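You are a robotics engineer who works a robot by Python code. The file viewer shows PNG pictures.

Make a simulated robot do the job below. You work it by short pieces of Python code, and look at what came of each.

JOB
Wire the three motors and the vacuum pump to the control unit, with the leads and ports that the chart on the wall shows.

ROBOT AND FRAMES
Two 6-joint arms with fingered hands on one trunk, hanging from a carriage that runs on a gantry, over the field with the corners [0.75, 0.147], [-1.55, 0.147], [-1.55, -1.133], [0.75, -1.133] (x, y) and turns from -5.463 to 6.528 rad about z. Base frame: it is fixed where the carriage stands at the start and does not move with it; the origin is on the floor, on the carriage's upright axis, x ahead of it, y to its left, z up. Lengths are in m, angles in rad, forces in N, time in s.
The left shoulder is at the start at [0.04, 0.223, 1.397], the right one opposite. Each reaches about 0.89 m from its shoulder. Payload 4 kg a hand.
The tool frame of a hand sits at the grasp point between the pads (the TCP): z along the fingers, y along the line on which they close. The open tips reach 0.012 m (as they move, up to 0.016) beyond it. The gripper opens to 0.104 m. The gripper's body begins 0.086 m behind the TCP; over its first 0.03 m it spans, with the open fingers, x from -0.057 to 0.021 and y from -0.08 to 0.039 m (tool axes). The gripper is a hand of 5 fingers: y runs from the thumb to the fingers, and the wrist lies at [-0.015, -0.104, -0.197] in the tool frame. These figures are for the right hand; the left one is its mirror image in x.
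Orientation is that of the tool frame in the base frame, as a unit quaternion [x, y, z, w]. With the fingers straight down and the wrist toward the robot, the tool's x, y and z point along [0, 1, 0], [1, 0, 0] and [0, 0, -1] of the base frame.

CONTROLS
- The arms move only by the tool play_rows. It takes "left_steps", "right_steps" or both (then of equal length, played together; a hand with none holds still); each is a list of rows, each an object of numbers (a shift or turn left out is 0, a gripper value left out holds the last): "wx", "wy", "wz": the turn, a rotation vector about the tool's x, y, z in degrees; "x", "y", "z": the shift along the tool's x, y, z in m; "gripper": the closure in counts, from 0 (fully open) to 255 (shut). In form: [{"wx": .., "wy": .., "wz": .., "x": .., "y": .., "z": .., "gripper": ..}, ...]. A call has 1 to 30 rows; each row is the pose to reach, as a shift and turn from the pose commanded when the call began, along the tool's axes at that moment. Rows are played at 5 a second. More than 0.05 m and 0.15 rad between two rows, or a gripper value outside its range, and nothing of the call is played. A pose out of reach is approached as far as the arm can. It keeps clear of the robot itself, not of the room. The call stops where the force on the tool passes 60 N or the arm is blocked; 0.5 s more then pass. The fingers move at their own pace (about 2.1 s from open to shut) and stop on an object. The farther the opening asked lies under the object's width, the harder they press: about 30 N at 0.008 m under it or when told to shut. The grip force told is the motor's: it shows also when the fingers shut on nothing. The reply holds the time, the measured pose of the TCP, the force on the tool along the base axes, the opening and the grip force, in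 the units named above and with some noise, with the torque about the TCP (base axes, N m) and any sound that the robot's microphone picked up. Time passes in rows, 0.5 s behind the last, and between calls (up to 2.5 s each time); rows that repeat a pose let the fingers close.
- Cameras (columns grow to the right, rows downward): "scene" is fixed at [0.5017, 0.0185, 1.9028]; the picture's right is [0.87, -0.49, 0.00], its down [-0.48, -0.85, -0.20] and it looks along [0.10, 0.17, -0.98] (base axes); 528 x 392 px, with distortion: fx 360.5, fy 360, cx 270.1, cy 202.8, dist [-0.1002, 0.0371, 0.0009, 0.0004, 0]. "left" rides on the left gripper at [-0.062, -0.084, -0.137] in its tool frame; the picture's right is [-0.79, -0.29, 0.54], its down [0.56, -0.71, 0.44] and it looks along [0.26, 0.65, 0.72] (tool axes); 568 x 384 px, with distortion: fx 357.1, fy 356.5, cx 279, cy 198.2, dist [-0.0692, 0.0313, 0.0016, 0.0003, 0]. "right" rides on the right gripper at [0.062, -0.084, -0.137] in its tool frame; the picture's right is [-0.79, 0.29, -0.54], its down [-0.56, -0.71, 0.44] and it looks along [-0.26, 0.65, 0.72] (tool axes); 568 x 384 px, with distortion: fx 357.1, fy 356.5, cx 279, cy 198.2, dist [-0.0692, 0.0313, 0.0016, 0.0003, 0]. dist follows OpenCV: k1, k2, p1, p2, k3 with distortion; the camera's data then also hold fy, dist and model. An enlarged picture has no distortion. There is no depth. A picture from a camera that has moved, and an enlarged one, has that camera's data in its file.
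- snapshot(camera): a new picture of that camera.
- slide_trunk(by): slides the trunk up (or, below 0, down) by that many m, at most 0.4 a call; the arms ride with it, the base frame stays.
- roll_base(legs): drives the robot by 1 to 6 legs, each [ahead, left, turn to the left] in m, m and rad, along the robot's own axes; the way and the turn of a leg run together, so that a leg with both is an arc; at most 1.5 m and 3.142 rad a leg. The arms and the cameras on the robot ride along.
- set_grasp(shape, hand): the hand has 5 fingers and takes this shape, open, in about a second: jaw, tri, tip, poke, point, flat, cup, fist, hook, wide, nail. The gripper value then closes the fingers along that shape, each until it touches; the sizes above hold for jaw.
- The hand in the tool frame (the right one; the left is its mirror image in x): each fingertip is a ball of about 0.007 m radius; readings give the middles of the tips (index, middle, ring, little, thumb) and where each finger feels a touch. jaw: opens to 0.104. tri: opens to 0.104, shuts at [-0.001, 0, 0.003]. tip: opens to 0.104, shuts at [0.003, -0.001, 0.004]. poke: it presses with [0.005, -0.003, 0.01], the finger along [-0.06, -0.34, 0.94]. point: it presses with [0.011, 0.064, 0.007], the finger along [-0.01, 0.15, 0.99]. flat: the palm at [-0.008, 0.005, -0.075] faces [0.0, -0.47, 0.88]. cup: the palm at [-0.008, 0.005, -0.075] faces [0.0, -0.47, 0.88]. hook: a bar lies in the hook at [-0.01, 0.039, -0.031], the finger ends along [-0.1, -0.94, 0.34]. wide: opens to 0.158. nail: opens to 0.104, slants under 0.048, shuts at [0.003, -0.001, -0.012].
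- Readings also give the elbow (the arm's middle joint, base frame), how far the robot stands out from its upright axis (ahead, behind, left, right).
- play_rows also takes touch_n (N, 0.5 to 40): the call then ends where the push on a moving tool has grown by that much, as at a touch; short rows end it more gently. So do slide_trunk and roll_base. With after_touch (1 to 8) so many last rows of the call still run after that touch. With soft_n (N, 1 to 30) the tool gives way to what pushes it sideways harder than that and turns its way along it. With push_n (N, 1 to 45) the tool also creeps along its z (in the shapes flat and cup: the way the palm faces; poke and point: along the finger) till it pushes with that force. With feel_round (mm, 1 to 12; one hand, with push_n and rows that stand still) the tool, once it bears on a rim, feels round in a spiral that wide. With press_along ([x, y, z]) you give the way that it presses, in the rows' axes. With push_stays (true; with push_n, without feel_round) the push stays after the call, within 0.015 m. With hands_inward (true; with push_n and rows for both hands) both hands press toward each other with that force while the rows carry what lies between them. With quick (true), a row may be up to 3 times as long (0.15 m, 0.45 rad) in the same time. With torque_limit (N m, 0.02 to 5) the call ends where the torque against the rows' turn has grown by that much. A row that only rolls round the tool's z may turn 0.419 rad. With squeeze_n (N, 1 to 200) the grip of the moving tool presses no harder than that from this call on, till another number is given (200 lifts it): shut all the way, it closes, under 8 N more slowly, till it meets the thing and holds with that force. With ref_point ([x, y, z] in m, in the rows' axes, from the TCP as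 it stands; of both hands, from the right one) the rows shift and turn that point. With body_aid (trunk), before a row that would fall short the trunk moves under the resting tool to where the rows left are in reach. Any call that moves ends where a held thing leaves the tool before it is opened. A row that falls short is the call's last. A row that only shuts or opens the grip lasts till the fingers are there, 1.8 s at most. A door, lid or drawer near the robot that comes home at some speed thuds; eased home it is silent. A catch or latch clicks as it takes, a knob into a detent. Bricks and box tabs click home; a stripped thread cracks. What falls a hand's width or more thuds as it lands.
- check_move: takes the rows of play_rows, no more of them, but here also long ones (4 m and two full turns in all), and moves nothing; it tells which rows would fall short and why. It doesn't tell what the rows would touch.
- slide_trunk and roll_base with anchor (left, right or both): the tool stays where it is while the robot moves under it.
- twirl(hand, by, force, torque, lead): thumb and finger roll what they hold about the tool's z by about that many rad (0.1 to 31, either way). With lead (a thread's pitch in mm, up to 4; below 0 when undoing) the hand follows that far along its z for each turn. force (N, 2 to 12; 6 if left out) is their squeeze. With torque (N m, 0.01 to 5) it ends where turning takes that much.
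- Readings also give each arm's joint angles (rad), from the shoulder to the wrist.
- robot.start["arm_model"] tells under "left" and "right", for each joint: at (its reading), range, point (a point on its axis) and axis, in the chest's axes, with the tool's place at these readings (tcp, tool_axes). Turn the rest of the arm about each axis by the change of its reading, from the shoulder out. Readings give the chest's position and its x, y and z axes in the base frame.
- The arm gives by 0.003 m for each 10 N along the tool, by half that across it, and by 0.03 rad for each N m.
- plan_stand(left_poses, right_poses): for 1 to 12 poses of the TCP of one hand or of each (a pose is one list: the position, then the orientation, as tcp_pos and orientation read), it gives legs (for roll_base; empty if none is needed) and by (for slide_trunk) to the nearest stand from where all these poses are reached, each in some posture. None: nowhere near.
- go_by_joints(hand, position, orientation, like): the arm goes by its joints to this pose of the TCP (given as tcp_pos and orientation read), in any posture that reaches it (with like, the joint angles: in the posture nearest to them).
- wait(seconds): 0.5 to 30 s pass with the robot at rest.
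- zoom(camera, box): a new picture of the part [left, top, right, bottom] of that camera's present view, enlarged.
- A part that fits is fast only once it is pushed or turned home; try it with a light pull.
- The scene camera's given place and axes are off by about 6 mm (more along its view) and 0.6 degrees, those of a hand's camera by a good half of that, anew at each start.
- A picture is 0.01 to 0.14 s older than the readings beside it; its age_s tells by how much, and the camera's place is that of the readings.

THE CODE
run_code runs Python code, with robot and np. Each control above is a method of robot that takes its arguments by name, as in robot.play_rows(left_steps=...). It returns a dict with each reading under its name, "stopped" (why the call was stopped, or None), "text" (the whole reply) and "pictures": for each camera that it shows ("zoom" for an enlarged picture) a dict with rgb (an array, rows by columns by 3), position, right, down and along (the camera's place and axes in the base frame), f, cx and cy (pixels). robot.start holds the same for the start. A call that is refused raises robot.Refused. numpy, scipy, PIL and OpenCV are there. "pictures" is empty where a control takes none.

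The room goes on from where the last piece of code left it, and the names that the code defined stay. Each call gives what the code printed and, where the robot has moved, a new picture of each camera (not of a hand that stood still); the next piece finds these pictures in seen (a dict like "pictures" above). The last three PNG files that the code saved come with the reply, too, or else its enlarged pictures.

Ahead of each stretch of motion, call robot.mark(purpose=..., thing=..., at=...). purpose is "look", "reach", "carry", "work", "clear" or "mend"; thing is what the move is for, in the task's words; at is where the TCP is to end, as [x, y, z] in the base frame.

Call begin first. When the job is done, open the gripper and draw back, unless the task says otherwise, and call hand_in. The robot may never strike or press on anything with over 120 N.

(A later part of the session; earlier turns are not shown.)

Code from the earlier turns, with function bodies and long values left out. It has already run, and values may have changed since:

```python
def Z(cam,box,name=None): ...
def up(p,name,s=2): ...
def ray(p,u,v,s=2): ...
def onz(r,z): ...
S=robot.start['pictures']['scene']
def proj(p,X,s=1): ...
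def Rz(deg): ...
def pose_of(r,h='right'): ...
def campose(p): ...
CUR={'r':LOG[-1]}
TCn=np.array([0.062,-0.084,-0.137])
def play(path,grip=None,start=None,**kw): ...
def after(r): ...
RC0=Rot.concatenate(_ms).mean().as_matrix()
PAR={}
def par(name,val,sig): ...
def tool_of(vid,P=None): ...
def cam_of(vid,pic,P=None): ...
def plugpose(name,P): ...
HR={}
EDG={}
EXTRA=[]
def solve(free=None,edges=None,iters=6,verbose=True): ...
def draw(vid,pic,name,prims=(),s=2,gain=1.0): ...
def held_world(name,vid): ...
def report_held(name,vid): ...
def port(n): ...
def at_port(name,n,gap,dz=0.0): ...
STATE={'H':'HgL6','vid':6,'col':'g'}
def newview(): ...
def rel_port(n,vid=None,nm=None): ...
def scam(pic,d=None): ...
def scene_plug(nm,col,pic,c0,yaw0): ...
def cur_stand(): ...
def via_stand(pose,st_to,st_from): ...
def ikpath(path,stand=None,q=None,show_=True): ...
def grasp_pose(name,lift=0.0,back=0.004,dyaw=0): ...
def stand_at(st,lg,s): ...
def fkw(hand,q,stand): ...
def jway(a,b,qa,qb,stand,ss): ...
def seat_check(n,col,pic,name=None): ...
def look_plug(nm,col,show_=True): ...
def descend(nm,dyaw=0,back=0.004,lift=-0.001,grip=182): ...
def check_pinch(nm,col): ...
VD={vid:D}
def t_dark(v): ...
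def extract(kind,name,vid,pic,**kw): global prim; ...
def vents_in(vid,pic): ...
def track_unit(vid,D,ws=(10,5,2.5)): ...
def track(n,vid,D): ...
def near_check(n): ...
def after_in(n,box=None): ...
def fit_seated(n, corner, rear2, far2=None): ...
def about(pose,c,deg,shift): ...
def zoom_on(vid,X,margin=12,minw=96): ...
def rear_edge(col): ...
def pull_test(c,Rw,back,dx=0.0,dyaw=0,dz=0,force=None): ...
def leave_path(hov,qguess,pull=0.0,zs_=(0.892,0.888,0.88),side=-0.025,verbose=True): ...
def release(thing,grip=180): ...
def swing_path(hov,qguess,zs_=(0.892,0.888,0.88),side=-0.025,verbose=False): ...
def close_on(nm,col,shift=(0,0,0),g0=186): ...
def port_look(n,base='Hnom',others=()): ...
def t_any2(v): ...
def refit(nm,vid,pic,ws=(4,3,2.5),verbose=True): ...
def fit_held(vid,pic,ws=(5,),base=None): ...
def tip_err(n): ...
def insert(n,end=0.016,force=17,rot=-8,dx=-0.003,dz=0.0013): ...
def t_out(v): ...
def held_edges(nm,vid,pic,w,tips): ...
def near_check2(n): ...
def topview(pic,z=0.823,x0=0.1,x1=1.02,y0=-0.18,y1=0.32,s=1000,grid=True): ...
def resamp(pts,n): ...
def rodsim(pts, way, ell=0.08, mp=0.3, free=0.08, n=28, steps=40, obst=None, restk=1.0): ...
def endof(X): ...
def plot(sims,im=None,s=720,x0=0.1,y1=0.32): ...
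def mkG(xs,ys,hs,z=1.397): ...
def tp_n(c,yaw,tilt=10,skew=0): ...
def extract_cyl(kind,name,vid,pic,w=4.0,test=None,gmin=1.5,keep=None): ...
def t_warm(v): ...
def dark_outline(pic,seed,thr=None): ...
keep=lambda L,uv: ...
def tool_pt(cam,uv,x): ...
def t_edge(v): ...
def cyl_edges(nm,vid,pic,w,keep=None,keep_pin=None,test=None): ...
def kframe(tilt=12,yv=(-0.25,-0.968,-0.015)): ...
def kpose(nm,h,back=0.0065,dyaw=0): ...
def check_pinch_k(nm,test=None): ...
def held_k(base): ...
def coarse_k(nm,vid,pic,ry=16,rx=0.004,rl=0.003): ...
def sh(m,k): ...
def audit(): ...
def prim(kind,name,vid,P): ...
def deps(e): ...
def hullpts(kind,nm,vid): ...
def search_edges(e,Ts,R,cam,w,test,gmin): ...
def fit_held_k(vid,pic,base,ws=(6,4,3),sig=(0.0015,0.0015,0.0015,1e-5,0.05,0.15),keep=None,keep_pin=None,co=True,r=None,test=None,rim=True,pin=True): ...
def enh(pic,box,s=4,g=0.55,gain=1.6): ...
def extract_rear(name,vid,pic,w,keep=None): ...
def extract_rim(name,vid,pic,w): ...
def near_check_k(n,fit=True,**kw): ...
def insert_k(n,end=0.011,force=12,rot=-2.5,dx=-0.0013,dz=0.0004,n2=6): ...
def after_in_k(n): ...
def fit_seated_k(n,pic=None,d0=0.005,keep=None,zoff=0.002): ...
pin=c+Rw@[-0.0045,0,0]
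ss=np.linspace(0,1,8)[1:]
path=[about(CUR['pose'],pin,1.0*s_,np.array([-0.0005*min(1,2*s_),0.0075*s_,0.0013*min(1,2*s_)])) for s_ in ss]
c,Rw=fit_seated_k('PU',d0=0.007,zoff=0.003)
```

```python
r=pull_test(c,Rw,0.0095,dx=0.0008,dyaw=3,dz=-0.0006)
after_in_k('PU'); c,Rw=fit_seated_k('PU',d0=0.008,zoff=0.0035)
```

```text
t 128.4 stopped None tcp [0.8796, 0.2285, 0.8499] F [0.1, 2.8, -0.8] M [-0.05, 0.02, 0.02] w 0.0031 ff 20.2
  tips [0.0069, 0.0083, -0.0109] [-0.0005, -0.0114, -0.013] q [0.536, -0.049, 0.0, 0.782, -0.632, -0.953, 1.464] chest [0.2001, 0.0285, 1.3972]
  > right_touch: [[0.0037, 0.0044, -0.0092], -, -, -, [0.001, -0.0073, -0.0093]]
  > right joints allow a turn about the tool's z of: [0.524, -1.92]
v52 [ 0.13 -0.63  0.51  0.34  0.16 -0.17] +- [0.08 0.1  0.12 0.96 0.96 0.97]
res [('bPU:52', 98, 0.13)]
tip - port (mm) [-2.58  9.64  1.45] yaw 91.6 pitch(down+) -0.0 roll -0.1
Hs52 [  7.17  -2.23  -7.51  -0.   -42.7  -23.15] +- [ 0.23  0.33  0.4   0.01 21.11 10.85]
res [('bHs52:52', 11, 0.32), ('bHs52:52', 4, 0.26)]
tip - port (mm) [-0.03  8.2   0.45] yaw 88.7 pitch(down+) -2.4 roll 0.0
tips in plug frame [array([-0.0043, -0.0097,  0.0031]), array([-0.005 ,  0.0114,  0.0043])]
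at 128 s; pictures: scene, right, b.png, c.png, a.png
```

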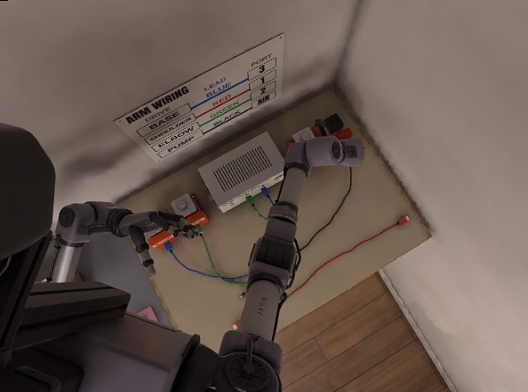

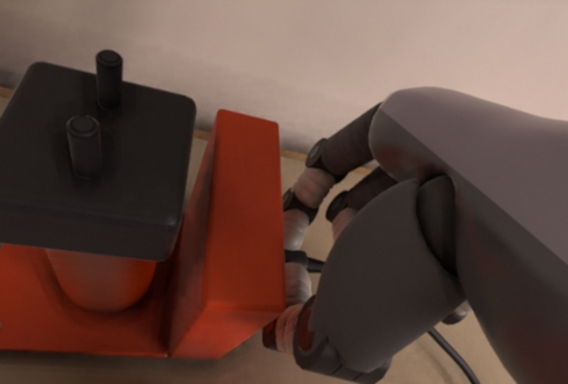

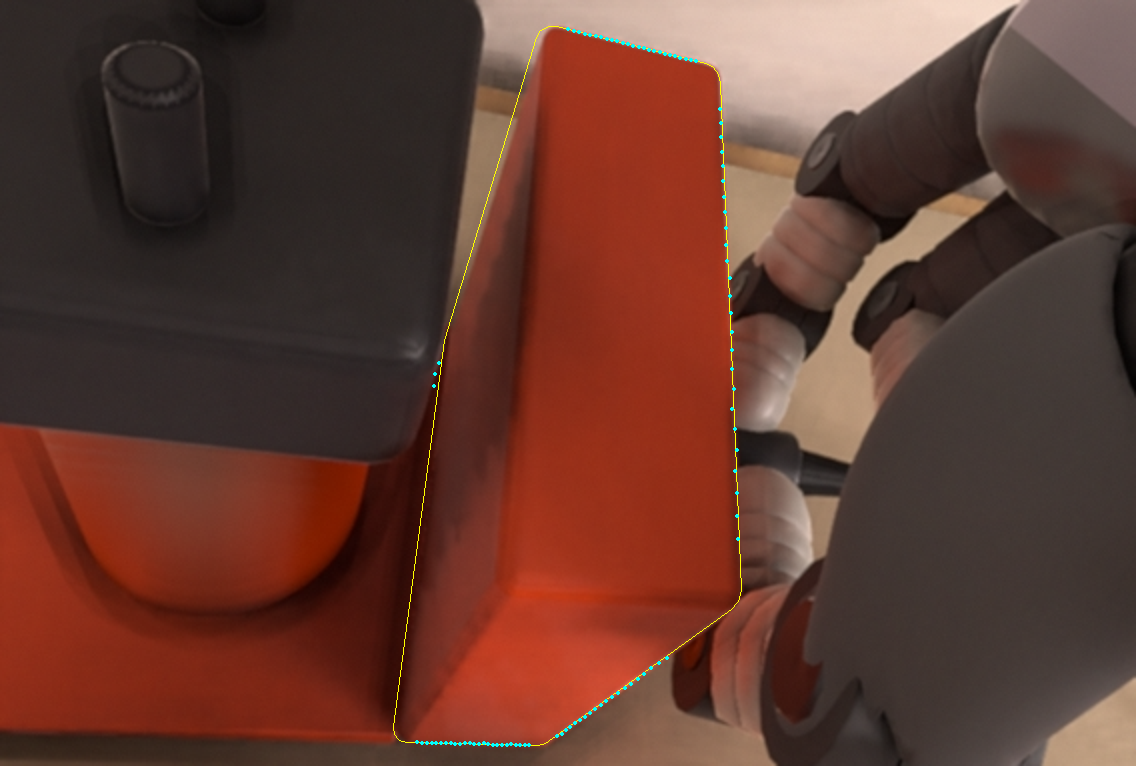

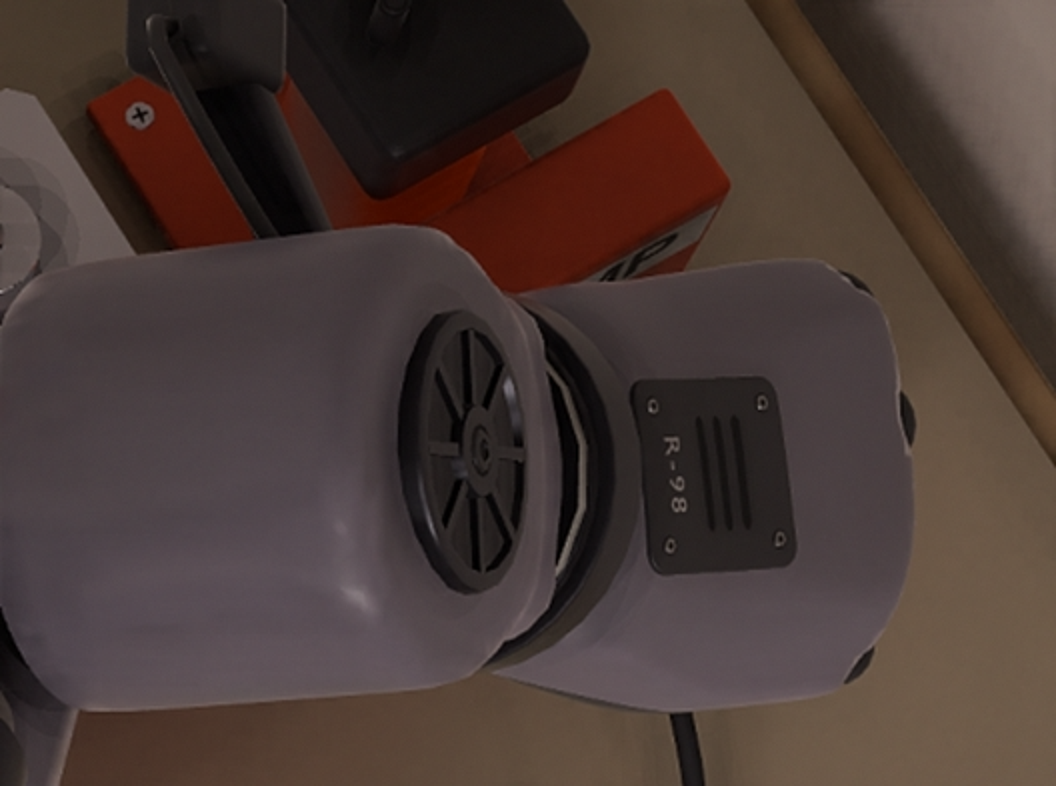

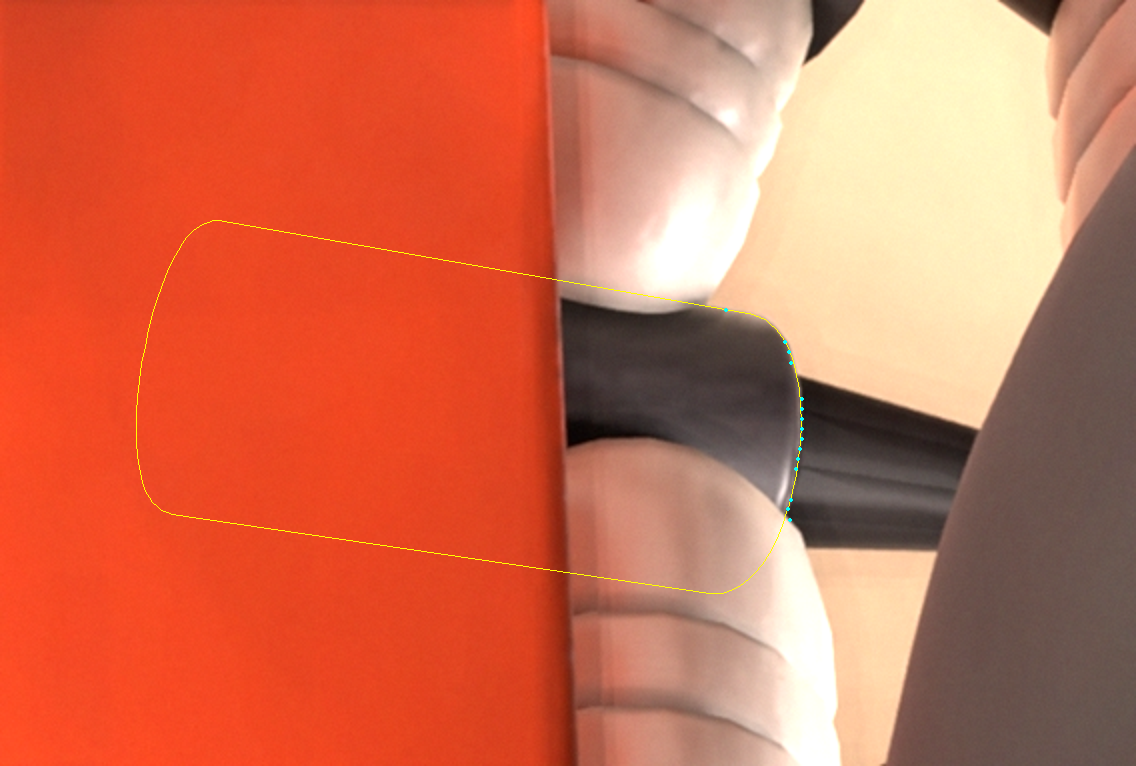

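```python
z1_=Z('scene',[370,255,460,322]); up(z1_,'a.png')
z2_=Z('scene',[300,60,400,134]); up(z2_,'b.png')
z3_=Z('scene',[300,100,380,160]); up(z3_,'c.png')
cam=scam(z3_); p,R=CUR['pose']; print(proj(cam,p+R@TCn,2), p+R@TCn)
```

```text
[[300.056  337.5206]] [0.818  0.2859 1.0011]
at 128 s; pictures: a.png, b.png, c.png
```

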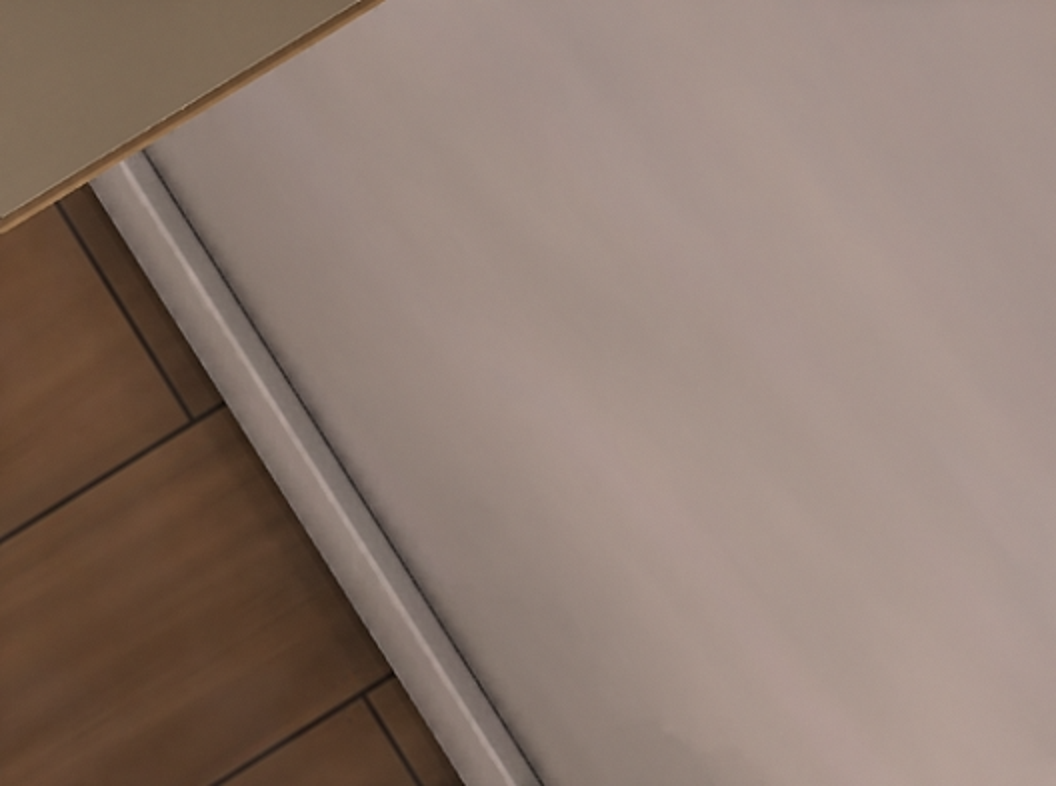

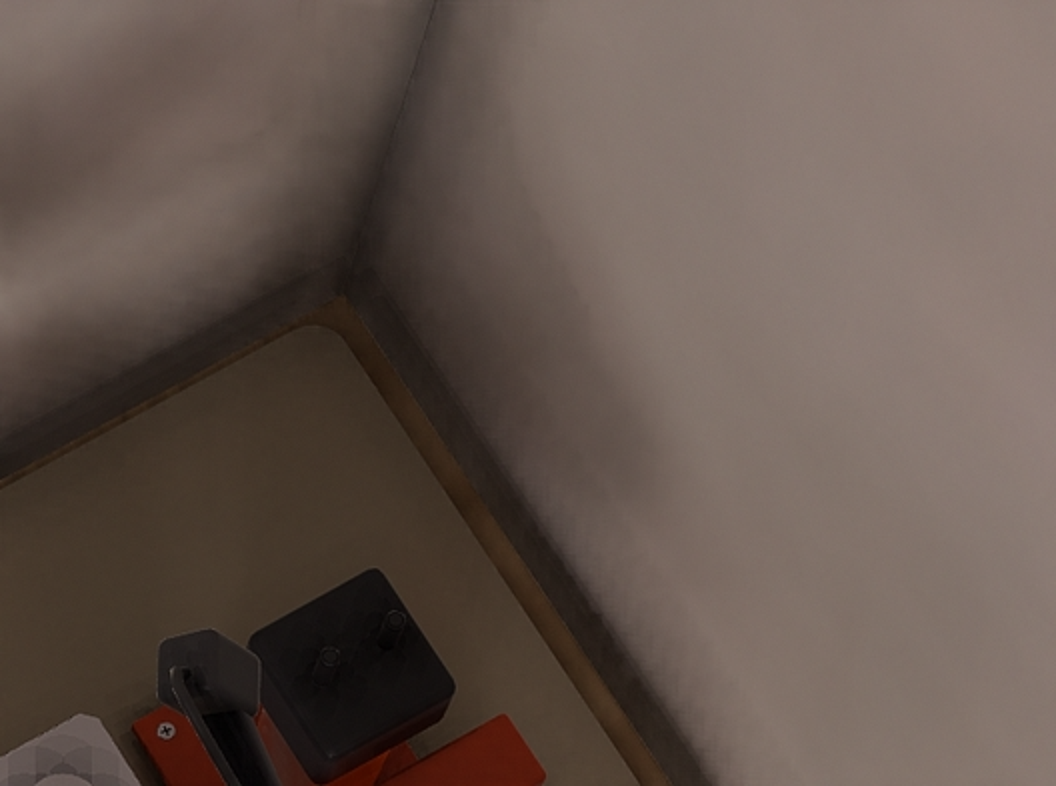

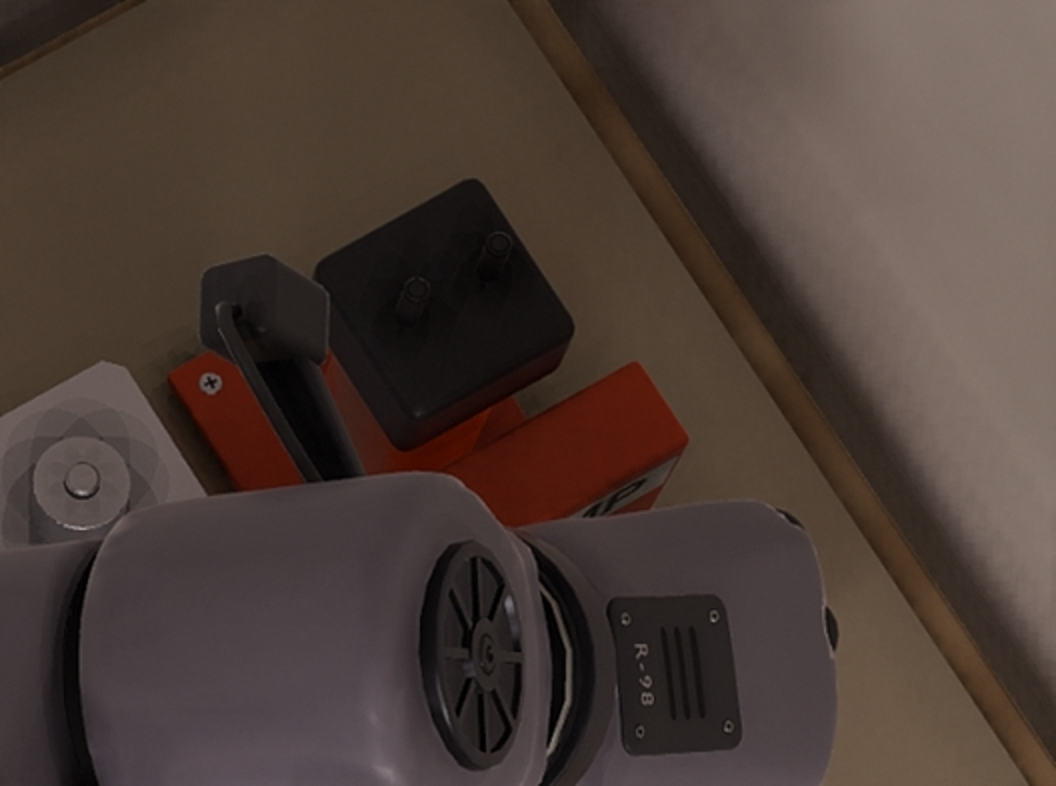

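```python
cam=scam(z1_)
for uv in [(92,185),(228,405),(462,782)]: print('skirting foot',onz(ray(cam,*uv),0).round(4))
for uv in [(122,162),(510,782),(143,152),(541,782)]:
    print(uv,[onz(ray(cam,*uv),z_)[0].round(4) for z_ in(0.06,0.07,0.08,0.1)])
cam=scam(z2_); print('table corner',onz(ray(cam,343,296),0.818).round(4))
for uv in[(436,0),(375,200)]:
    o,d=ray(cam,*uv); print('corner line',[(o+d*(x-o[0])/d[0]).round(3) for x in(0.98,0.99,1.0,1.01)])
cam=scam(z3_); p,R=CUR['pose']; pc=p+R@TCn
for uv in[(203,270),(267,255),(329,290),(329,358),(265,365),(200,335)]:
    X=onz(ray(cam,*uv),pc[2]+0.008); print((R.T@(X-pc)).round(4))
# camera body: box behind the lens
A=RC0; box=np.array([TCn+A@[a*0.011,b*0.011,c_] for a in(-1,1) for b in(-1,1) for c_ in(0,-0.02)])
print(proj(cam,p+box@R.T,2).round())
for dy in (0,3,6,10):
    pp,RR_=grasp_pose('TrR',0,0.0045,dy); print(dy,(pp+box@RR_.T)[:,0].max().round(4), (pp+RR_@TCn).round(3), (pp+RR_@[-0.015,-0.104,-0.197]).round(3))
```

```text
skirting foot [ 0.9889 -0.2528  0.    ]
skirting foot [ 0.9882 -0.3684  0.    ]
skirting foot [ 0.9875 -0.561   0.    ]
(122, 162) [np.float64(0.9911), np.float64(0.9885), np.float64(0.9859), np.float64(0.9806)]
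(510, 782) [np.float64(0.9906), np.float64(0.988), np.float64(0.9854), np.float64(0.9801)]
(143, 152) [np.float64(1.0019), np.float64(0.9992), np.float64(0.9965), np.float64(0.9911)]
(541, 782) [np.float64(1.0025), np.float64(0.9998), np.float64(0.9971), np.float64(0.9917)]
table corner [0.9837 0.4415 0.818 ]
corner line [array([0.98 , 0.439, 0.987]), array([0.99 , 0.448, 0.967]), array([1.   , 0.457, 0.948]), array([1.01 , 0.466, 0.928])]
corner line [array([0.98 , 0.438, 0.885]), array([0.99 , 0.447, 0.863]), array([1.   , 0.456, 0.842]), array([1.01 , 0.465, 0.82 ])]
[ 0.0161 -0.0192 -0.0041]
[ 0.0173 -0.0054 -0.0044]
[ 0.0077  0.006  -0.0068]
[-0.0068  0.0031 -0.0097]
[-0.0063 -0.0103 -0.0091]
[ 0.0022 -0.0225 -0.0069]
[[310. 266.]
 [259. 234.]
 [238. 344.]
 [187. 313.]
 [364. 331.]
 [314. 300.]
 [290. 409.]
 [240. 380.]]
0 0.976 [0.959 0.026 0.983] [0.875 0.063 1.022]
3 0.9717 [0.955 0.028 0.983] [0.869 0.061 1.022]
6 0.9674 [0.951 0.029 0.983] [0.864 0.058 1.022]
10 0.9614 [0.945 0.031 0.983] [0.856 0.054 1.022]
at 128 s; pictures: none, as the robot has not moved
```

```python
CUR['pose']=tool_of(52); p,R=CUR['pose']
w1=about((p,R),p,-6,np.array([-0.002,-0.035,0.036]))
robot.mark(purpose="clear",thing="black lead's plug in the PUMP port",at=w1[0].round(3).tolist())
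path=[(p+[0,0.001,0],R),(p+[0,-0.001,0.004],R),(p+[0,-0.004,0.016],R),about((p,R),p,-2,np.array([-0.001,-0.016,0.029])),w1]
r=play(path,198)
hov=grasp_pose('TrR',0.038,0.0045,5)
robot.mark(purpose="reach",thing="red lead's right plug",at=grasp_pose('TrR',0,0.0045,3)[0].round(3).tolist())
r=robot.set_grasp(shape='tip',hand='right'); after(r)
path=swing_path(hov,np.array([0.57,0.2,0,0.75,-0.46,-1.56,2.37]),zs_=(0.886,0.883,0.878),side=0,verbose=True)
print([round(max((a+box@b.T)[:,0].max(),(a+b@[0.0,0.074,-0.02])[0],(a+b@[-0.058,0.05,-0.05])[0]),3) for a,b in path])
```

```text
t 129.9 stopped None tcp [0.8774, 0.1914, 0.8861] F [0.2, -0.3, 0.1] M [-0.01, -0.04, 0.0] w 0.0227 ff 0.1
  tips [0.0078, 0.0179, -0.0109] [-0.0001, -0.0205, -0.0136] q [0.449, -0.026, 0.0, 1.049, -0.585, -1.148, 1.435] chest [0.2002, 0.0283, 1.3972]
  > right joints allow a turn about the tool's z of: [0.873, -2.443]
t 130.8 stopped None tcp [0.8773, 0.1919, 0.8865] F [-0.3, -0.2, -0.1] M [-0.03, 0.03, 0.0] w 0.0943 ff 0.1
  tips [0.0115, 0.0567, 0.0022] [-0.0001, -0.0579, 0.0017] q [0.45, -0.028, 0.0, 1.047, -0.586, -1.15, 1.433] chest [0.2001, 0.0282, 1.3972]
11 (np.float64(0.0264), 0.1318)
ik: min margin 0.39 min sv 0.078 max err 0.0000 end q [ 0.5   0.26  0.    0.83 -0.39 -1.61  2.4 ]
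[[ 0.882  0.887  0.893  0.898  0.903  0.908  0.912  0.914  0.916  0.916  0.917]
 [ 0.177  0.158  0.137  0.113  0.088  0.062  0.036  0.011 -0.012 -0.032 -0.049]
 [ 0.887  0.887  0.886  0.885  0.884  0.882  0.88   0.878  0.875  0.873  0.871]]
[np.float64(0.944), np.float64(0.945), np.float64(0.944), np.float64(0.943), np.float64(0.94), np.float64(0.935), np.float64(0.938), np.float64(0.948), np.float64(0.957), np.float64(0.964), np.float64(0.969)]
at 131 s; pictures: scene, right
```

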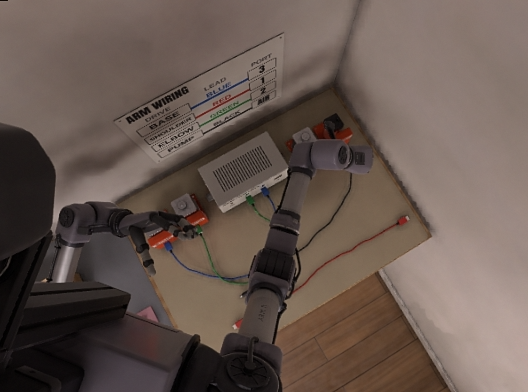

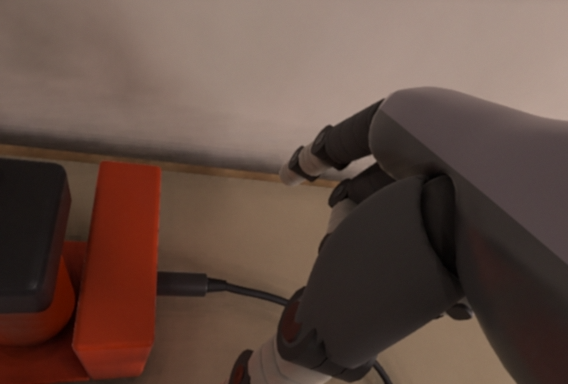

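```python
zq=Z('scene',[380,200,440,245]); old=PAR['TrR'].copy(); scene_plug('TrR','r',zq,old[:2],np.degrees(old[2])); print(old)
hov=grasp_pose('TrR',0.038,0.0045,4)
path=swing_path(hov,np.array([0.57,0.2,0,0.75,-0.46,-1.56,2.37]),zs_=(0.886,0.883,0.878),side=0)
CUR['tout']=False
r=play(path,184); look_plug('TrR','r')
u,v=proj(scam(S),port('PU'))[0]; up(Z('scene',[int(u-33),int(v-22),int(u+33),int(v+27)]),'b.png')
```

```text
TrR [ 0.9265 -0.0487] -1.2 0.33
[ 0.9255 -0.0489  0.0196  0.      0.      0.    ]
12 (np.float64(0.0243), 0.1265)
ik: min margin 0.39 min sv 0.072 max err 0.0000 end q [ 0.54  0.26  0.    0.77 -0.38 -1.61  2.45]
t 136.0 stopped None tcp [0.9186, -0.0485, 0.8679] F [-0.2, -0.5, -0.7] M [-0.01, 0.0, -0.05] w 0.0277 ff 0.2
  tips [0.007, 0.0211, 0.004] [0.0004, -0.0219, 0.003] q [0.536, 0.264, 0.0, 0.768, -0.372, -1.611, 2.445] chest [0.2, 0.0282, 1.3972]
  > right joints allow a turn about the tool's z of: [0.698, -4.363]
TrR [927.42 -49.17 -26.84  24.89   4.16   0.1 ] +- [ 0.03  0.07  4.48 11.18 10.38  0.16]
res [('bTrR:53', 64, 0.57), ('tTrR:53', 82, 0.09)]
yaw -1.5376653944296002
at 136 s; pictures: scene, right, a.png, b.png
```

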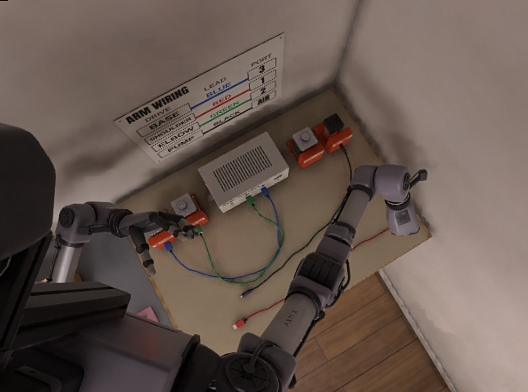

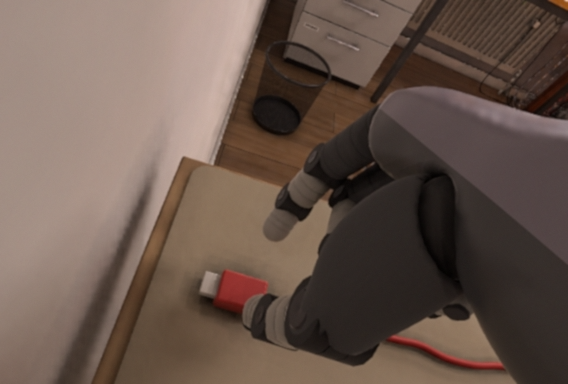

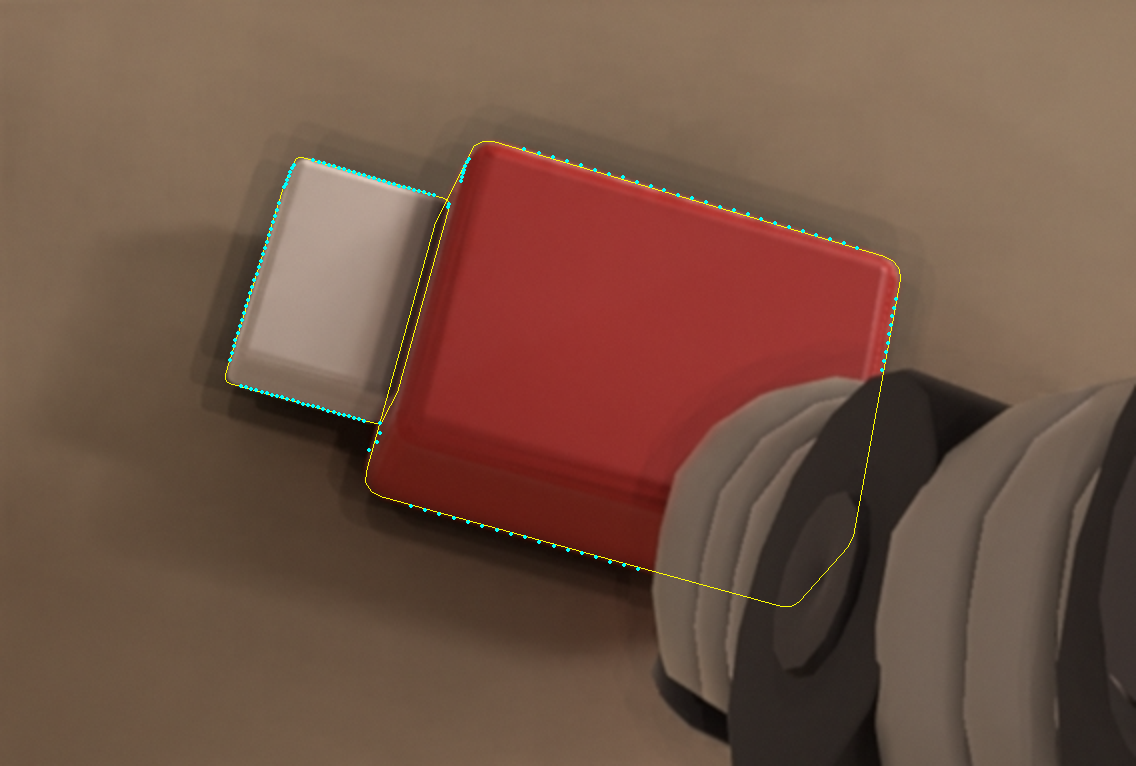

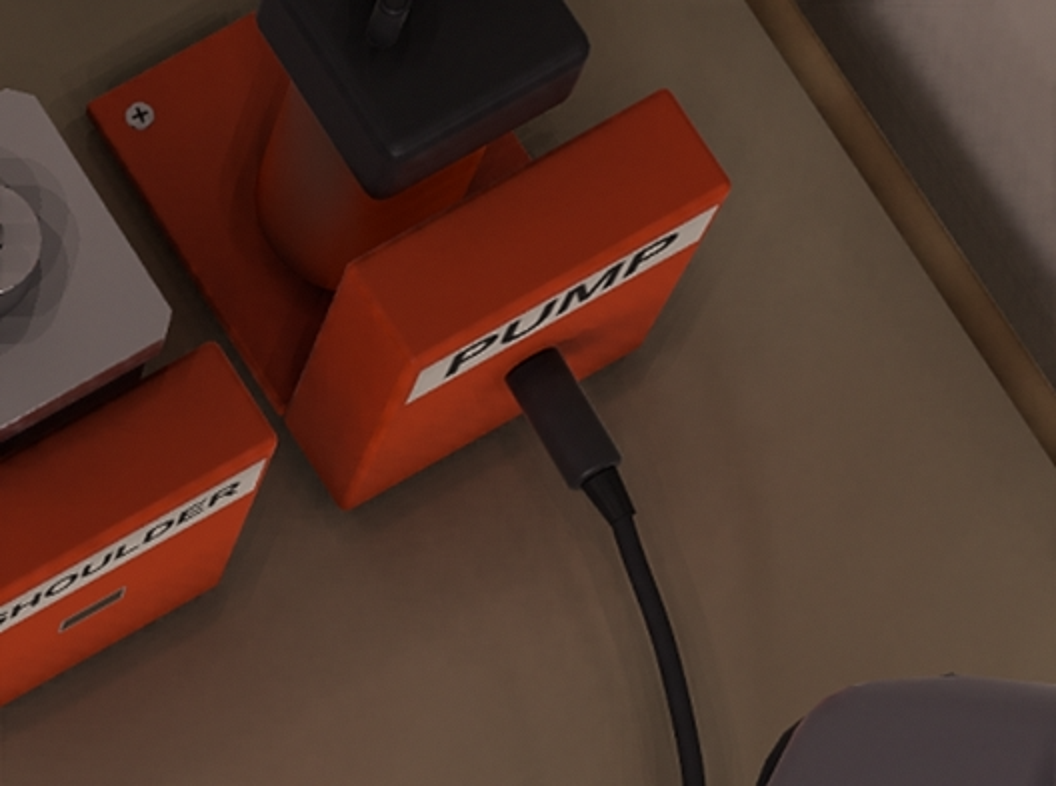

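```python
for dy in(0,2,4): ikpath([grasp_pose('TrR',h_,0.0045,dy) for h_ in(0.02,0.01,0)])
r=descend('TrR',dyaw=2,back=0.0045,lift=0.0,grip=184)
mid,Rp=check_pinch('TrR','r')
```

```text
ik: min margin 0.33 min sv 0.030 max err 0.0002 end q [ 0.7   0.24  0.    0.36 -0.41 -1.42  2.6 ]
ik: min margin 0.40 min sv 0.037 max err 0.0001 end q [ 0.66  0.24  0.    0.43 -0.41 -1.43  2.56]
ik: min margin 0.46 min sv 0.043 max err 0.0000 end q [ 0.63  0.24  0.    0.49 -0.41 -1.44  2.53]
ik: min margin 0.40 min sv 0.039 max err 0.0002 end q [ 0.66  0.24  0.    0.44 -0.41 -1.43  2.56]
t 137.1 stopped None tcp [0.9183, -0.0489, 0.8347] F [0.0, -0.5, -0.5] M [0.02, 0.02, 0.02] w 0.0277 ff 0.1
  tips [0.007, 0.0211, 0.004] [0.0004, -0.0219, 0.003] q [0.637, 0.243, 0.0, 0.48, -0.401, -1.457, 2.559] chest [0.2003, 0.0283, 1.3972]
  > right joints allow a turn about the tool's z of: [0.175, -4.014]
plug moved by [-0.6 -0.3] tips in plug frame [array([-0.0049, -0.0215,  0.0066]), array([-0.003 ,  0.022 ,  0.0066])] thumb corner above table 3.5 mm
at 137 s; pictures: scene, right, a.png
```

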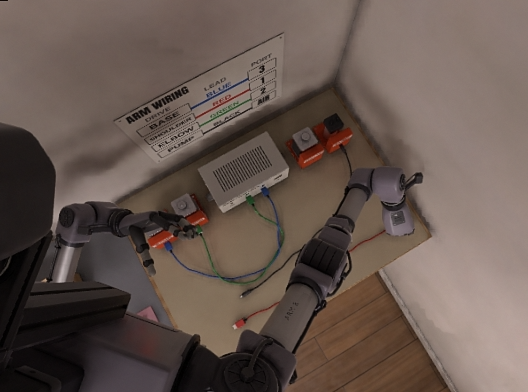

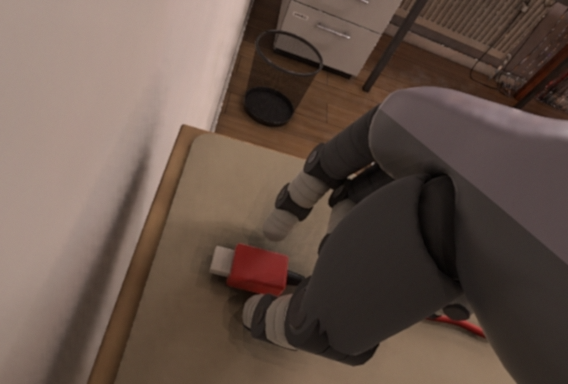

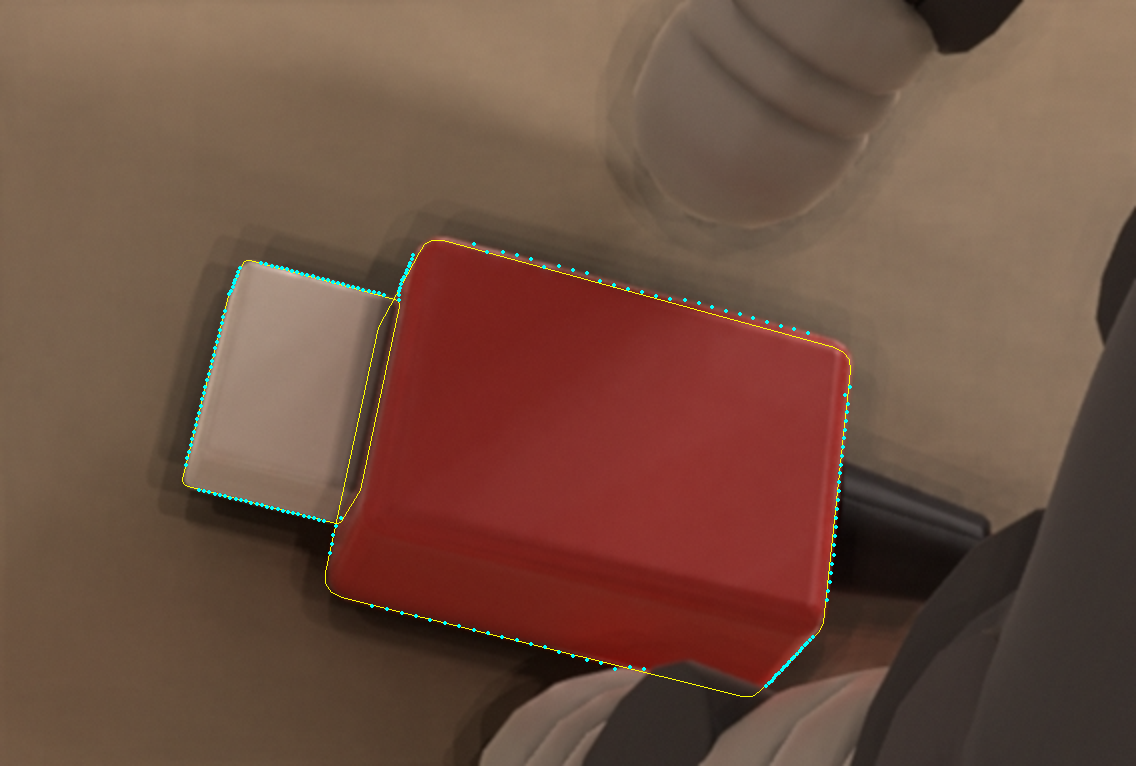

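```python
r=robot.wait(seconds=0.5); after(r)
mid,Rp=check_pinch('TrR','r'); print(grasp_pose('TrR',0,0.0045,2)[0],CUR['pose'][0],mid)
```

```text
t 137.6 stopped None tcp [0.9179, -0.049, 0.8346] F [-0.3, -0.3, -0.8] M [0.03, -0.01, -0.01] w 0.0277 ff 0.1
  tips [0.007, 0.0211, 0.004] [0.0004, -0.0219, 0.003] q [0.637, 0.243, 0.0, 0.482, -0.401, -1.459, 2.557] chest [0.2001, 0.0282, 1.3972]
  > right_mean force: [0.1, 0.08, -0.24]
plug moved by [0. 0.] tips in plug frame [array([-0.0054, -0.0217,  0.0063]), array([-0.0034,  0.0218,  0.0062])] thumb corner above table 3.4 mm
[ 0.9182 -0.0487  0.8328] [ 0.9178 -0.0487  0.8361] [-0.0044  0.0001  0.0063]
at 138 s; pictures: scene, a.png
```

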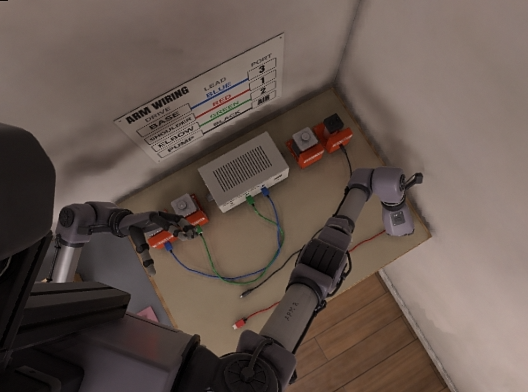

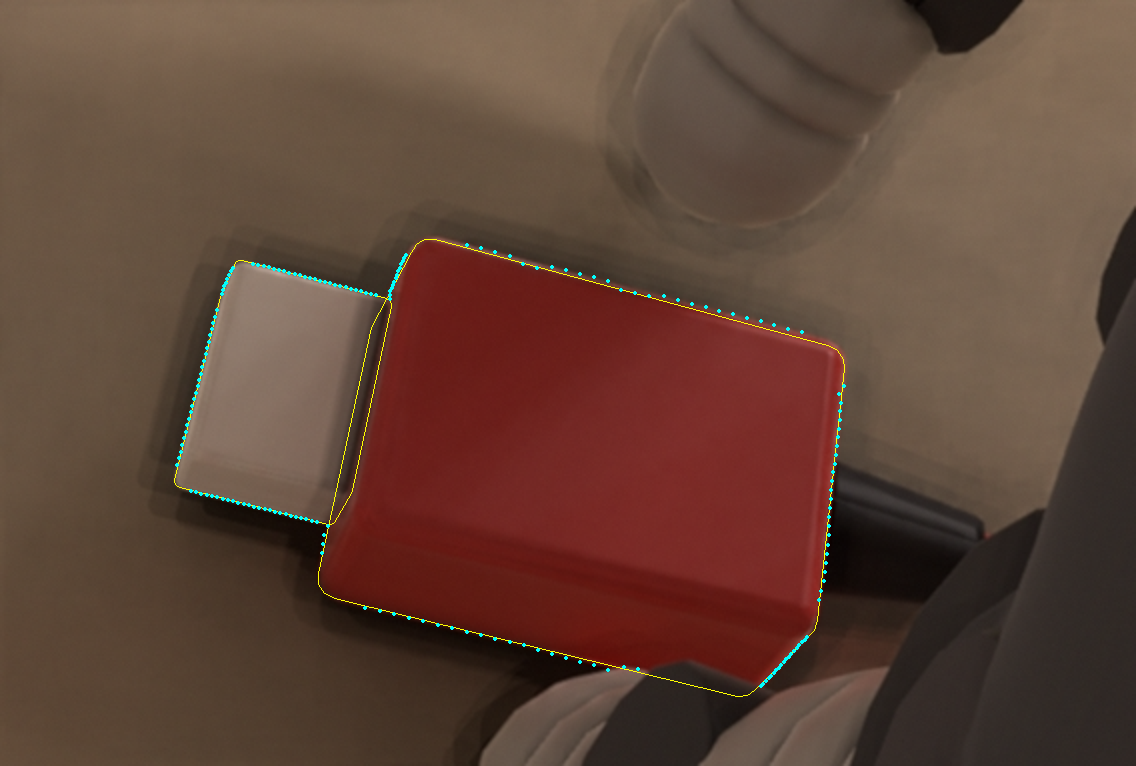

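```python
vid=STATE['vid']; pic=CUR['D']['g']; c,Rp=plugpose('TrR',PAR); p,R=tool_of(vid)
HR['Hq']=R.T@Rp; par('Hq',np.r_[R.T@(c-p),0,0,0],[0.003]*3+[0.005,0.005,0.05])
for w in(4,3,2.5):
    extract('body','Hq',vid,pic,w=w,test=t_any2,gmin=1.0); extract('tip','Hq',vid,pic,w=w,test=t_any2,gmin=1.5); solve(free=['Hq'],iters=4,verbose=w==2.5)
print(held_world('Hq',vid)[0],c); report_held('Hq',vid); draw(vid,pic,'a.png')
print(pose_of(CUR['r'])[0], campose(CUR['pic'])[0]-pose_of(CUR['r'])[1]@TCn)
```

```text
Hq [ 6.54 -1.36 10.32 -0.56 -1.25  0.99] +- [0.05 0.07 0.13 4.78 4.45 2.72]
res [('bHq:55', 132, 0.48), ('tHq:55', 83, 0.29)]
[ 0.9269 -0.0493  0.8278] [ 0.9268 -0.0494  0.8274]
plug centre [ 0.9269 -0.0493  0.8278] yaw,pitch(down+),roll [-1.48 -1.1   0.3 ] tip [ 0.9489 -0.0498  0.8282]
 tips in plug frame [array([-0.0055, -0.0219,  0.006 ]), array([-0.0035,  0.0216,  0.0059])] touch []
[ 0.9179 -0.049   0.8346] [ 0.9176 -0.0483  0.8375]
at 138 s; pictures: a.png
```

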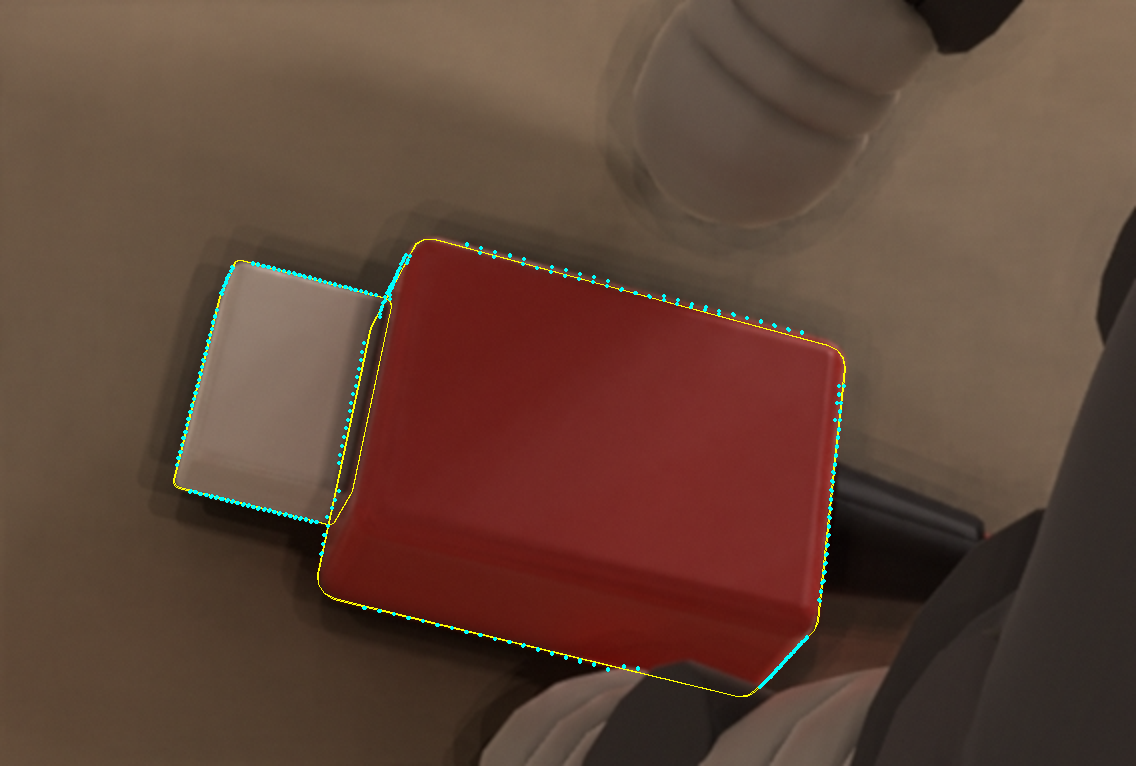

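```python
for k in [k for k,e in EDG.items() if e['name']=='Hq']: del EDG[k]
p,R=CUR['pose']; t1=(p+np.array([-0.0004,0,-0.0024]),R)
r=play([t1,t1,t1,t1],grip=[186,190,255,255])
def held_flat(nm,col):
    vid=newview(); STATE['col']=col; pic=Z('right',[195,215,315,305]); CUR['D']={'g':pic}
    c,Rp=plugpose(nm,PAR); p,R=tool_of(vid); base='H%sinit'%col; HR[base]=R.T@Rp; par(base,np.r_[R.T@(c-p),0,0,0],1e-6)
    fit_held(vid,pic,base=base); CUR['pose']=tool_of(vid); report_held(STATE['H'],vid); draw(vid,pic,'a.png')
held_flat('TrR','r')
```

```text
t 139.3 stopped None tcp [0.9193, -0.0489, 0.8317] F [0.6, 0.3, 1.3] M [0.01, -0.04, -0.03] w 0.0105 ff 11.5
  tips [0.0063, 0.011, 0.0039] [-0.0034, -0.0129, 0.0018] q [0.653, 0.241, 0.0, 0.442, -0.407, -1.436, 2.567] chest [0.2003, 0.0282, 1.3972]
  > right_mean force: [0.17, 0.84, 2.43]
  > right_touch: [[0.005, 0.0074, 0.0043], -, -, -, [-0.0014, -0.0081, 0.0031]]
  > right joints allow a turn about the tool's z of: [0.175, -4.014]
plug centre [ 0.9245 -0.0478  0.8276] yaw,pitch(down+),roll [10.72 -1.19 -1.15] tip [ 0.9461 -0.0437  0.8281]
 tips in plug frame [array([-0.0036, -0.0124,  0.0027]), array([-0.003 ,  0.0135,  0.0033])] touch [array([-0.0032, -0.0086,  0.0021]), array([-0.0029,  0.0082,  0.0023])]
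at 139 s; pictures: scene, right, a.png
```

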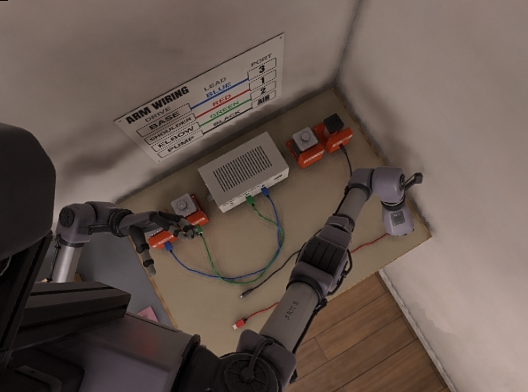

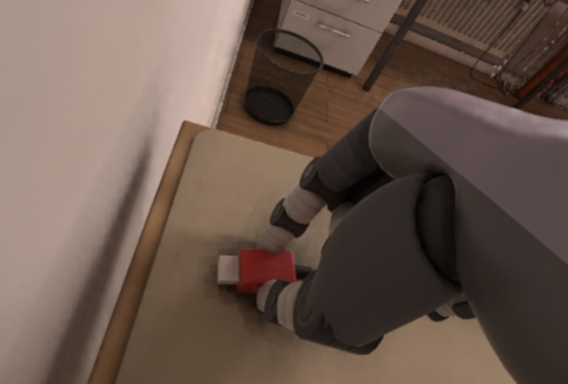

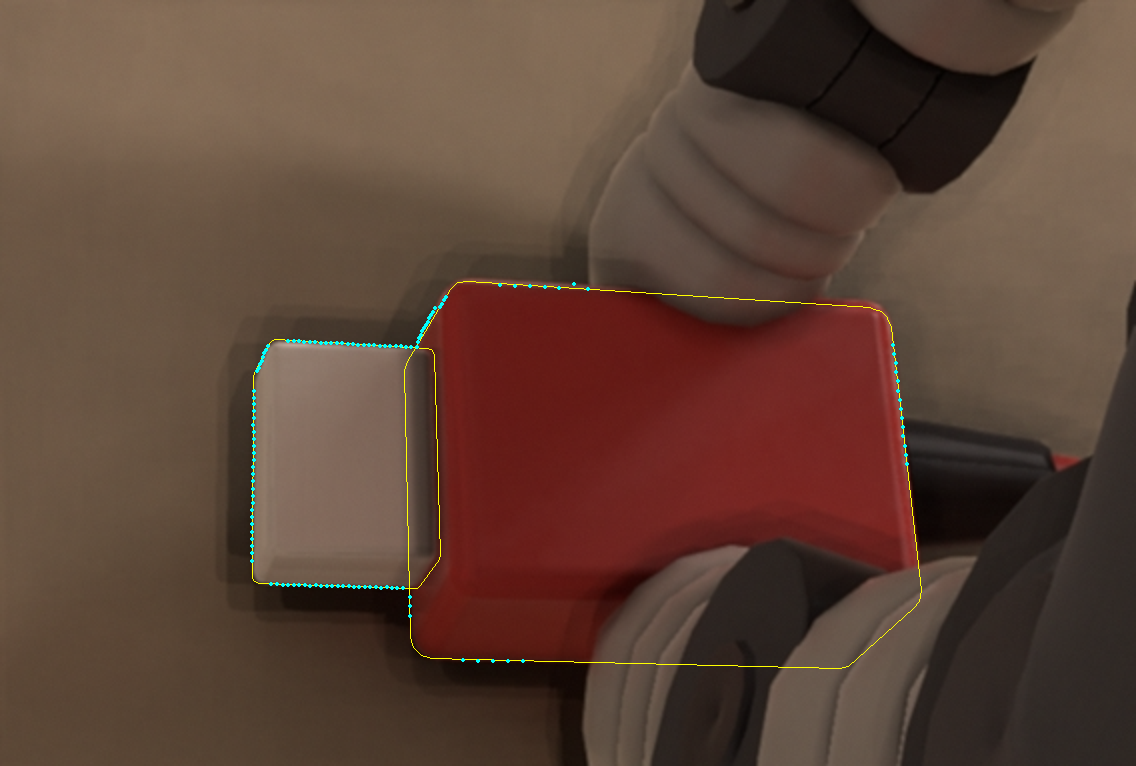

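```python
p,R=CUR['pose']; c,Rw=held_world(STATE['H'],STATE['vid'])
robot.mark(purpose="mend",thing="grip on the red lead's right plug",at=(p+[0,0,0.0015]).round(3).tolist())
t1=about((p,R),c-Rw[:,0]*0.004,3,np.array([-0.001,0,0.0015]))
r=play([t1],grip=[190])
PAR['TrR'][:3]=[c[0]+0.001,c[1]-0.0005,np.radians(5)]
mid,Rp=check_pinch('TrR','r'); print(np.degrees(PAR['TrR'][2]))
```

```text
t 140.0 stopped None tcp [0.9178, -0.0478, 0.8331] F [0.2, 0.0, -0.7] M [0.02, 0.0, -0.01] w 0.0146 ff 0.1
  tips [0.0065, 0.0139, 0.006] [-0.0036, -0.0165, 0.0021] q [0.593, 0.243, 0.0, 0.553, -0.408, -1.461, 2.512] chest [0.2003, 0.0284, 1.3972]
  > right_touch: [[0.0047, 0.0076, 0.004], -, -, -, [-0.0014, -0.0091, 0.0023]]
  > right joints allow a turn about the tool's z of: [0.175, -4.014]
plug moved by [-2.2 -0.3] tips in plug frame [array([-0.0027, -0.014 ,  0.0021]), array([-0.0029,  0.0182,  0.0042])] thumb corner above table 1.1 mm
9.09187814889024
at 140 s; pictures: scene, right, a.png
```

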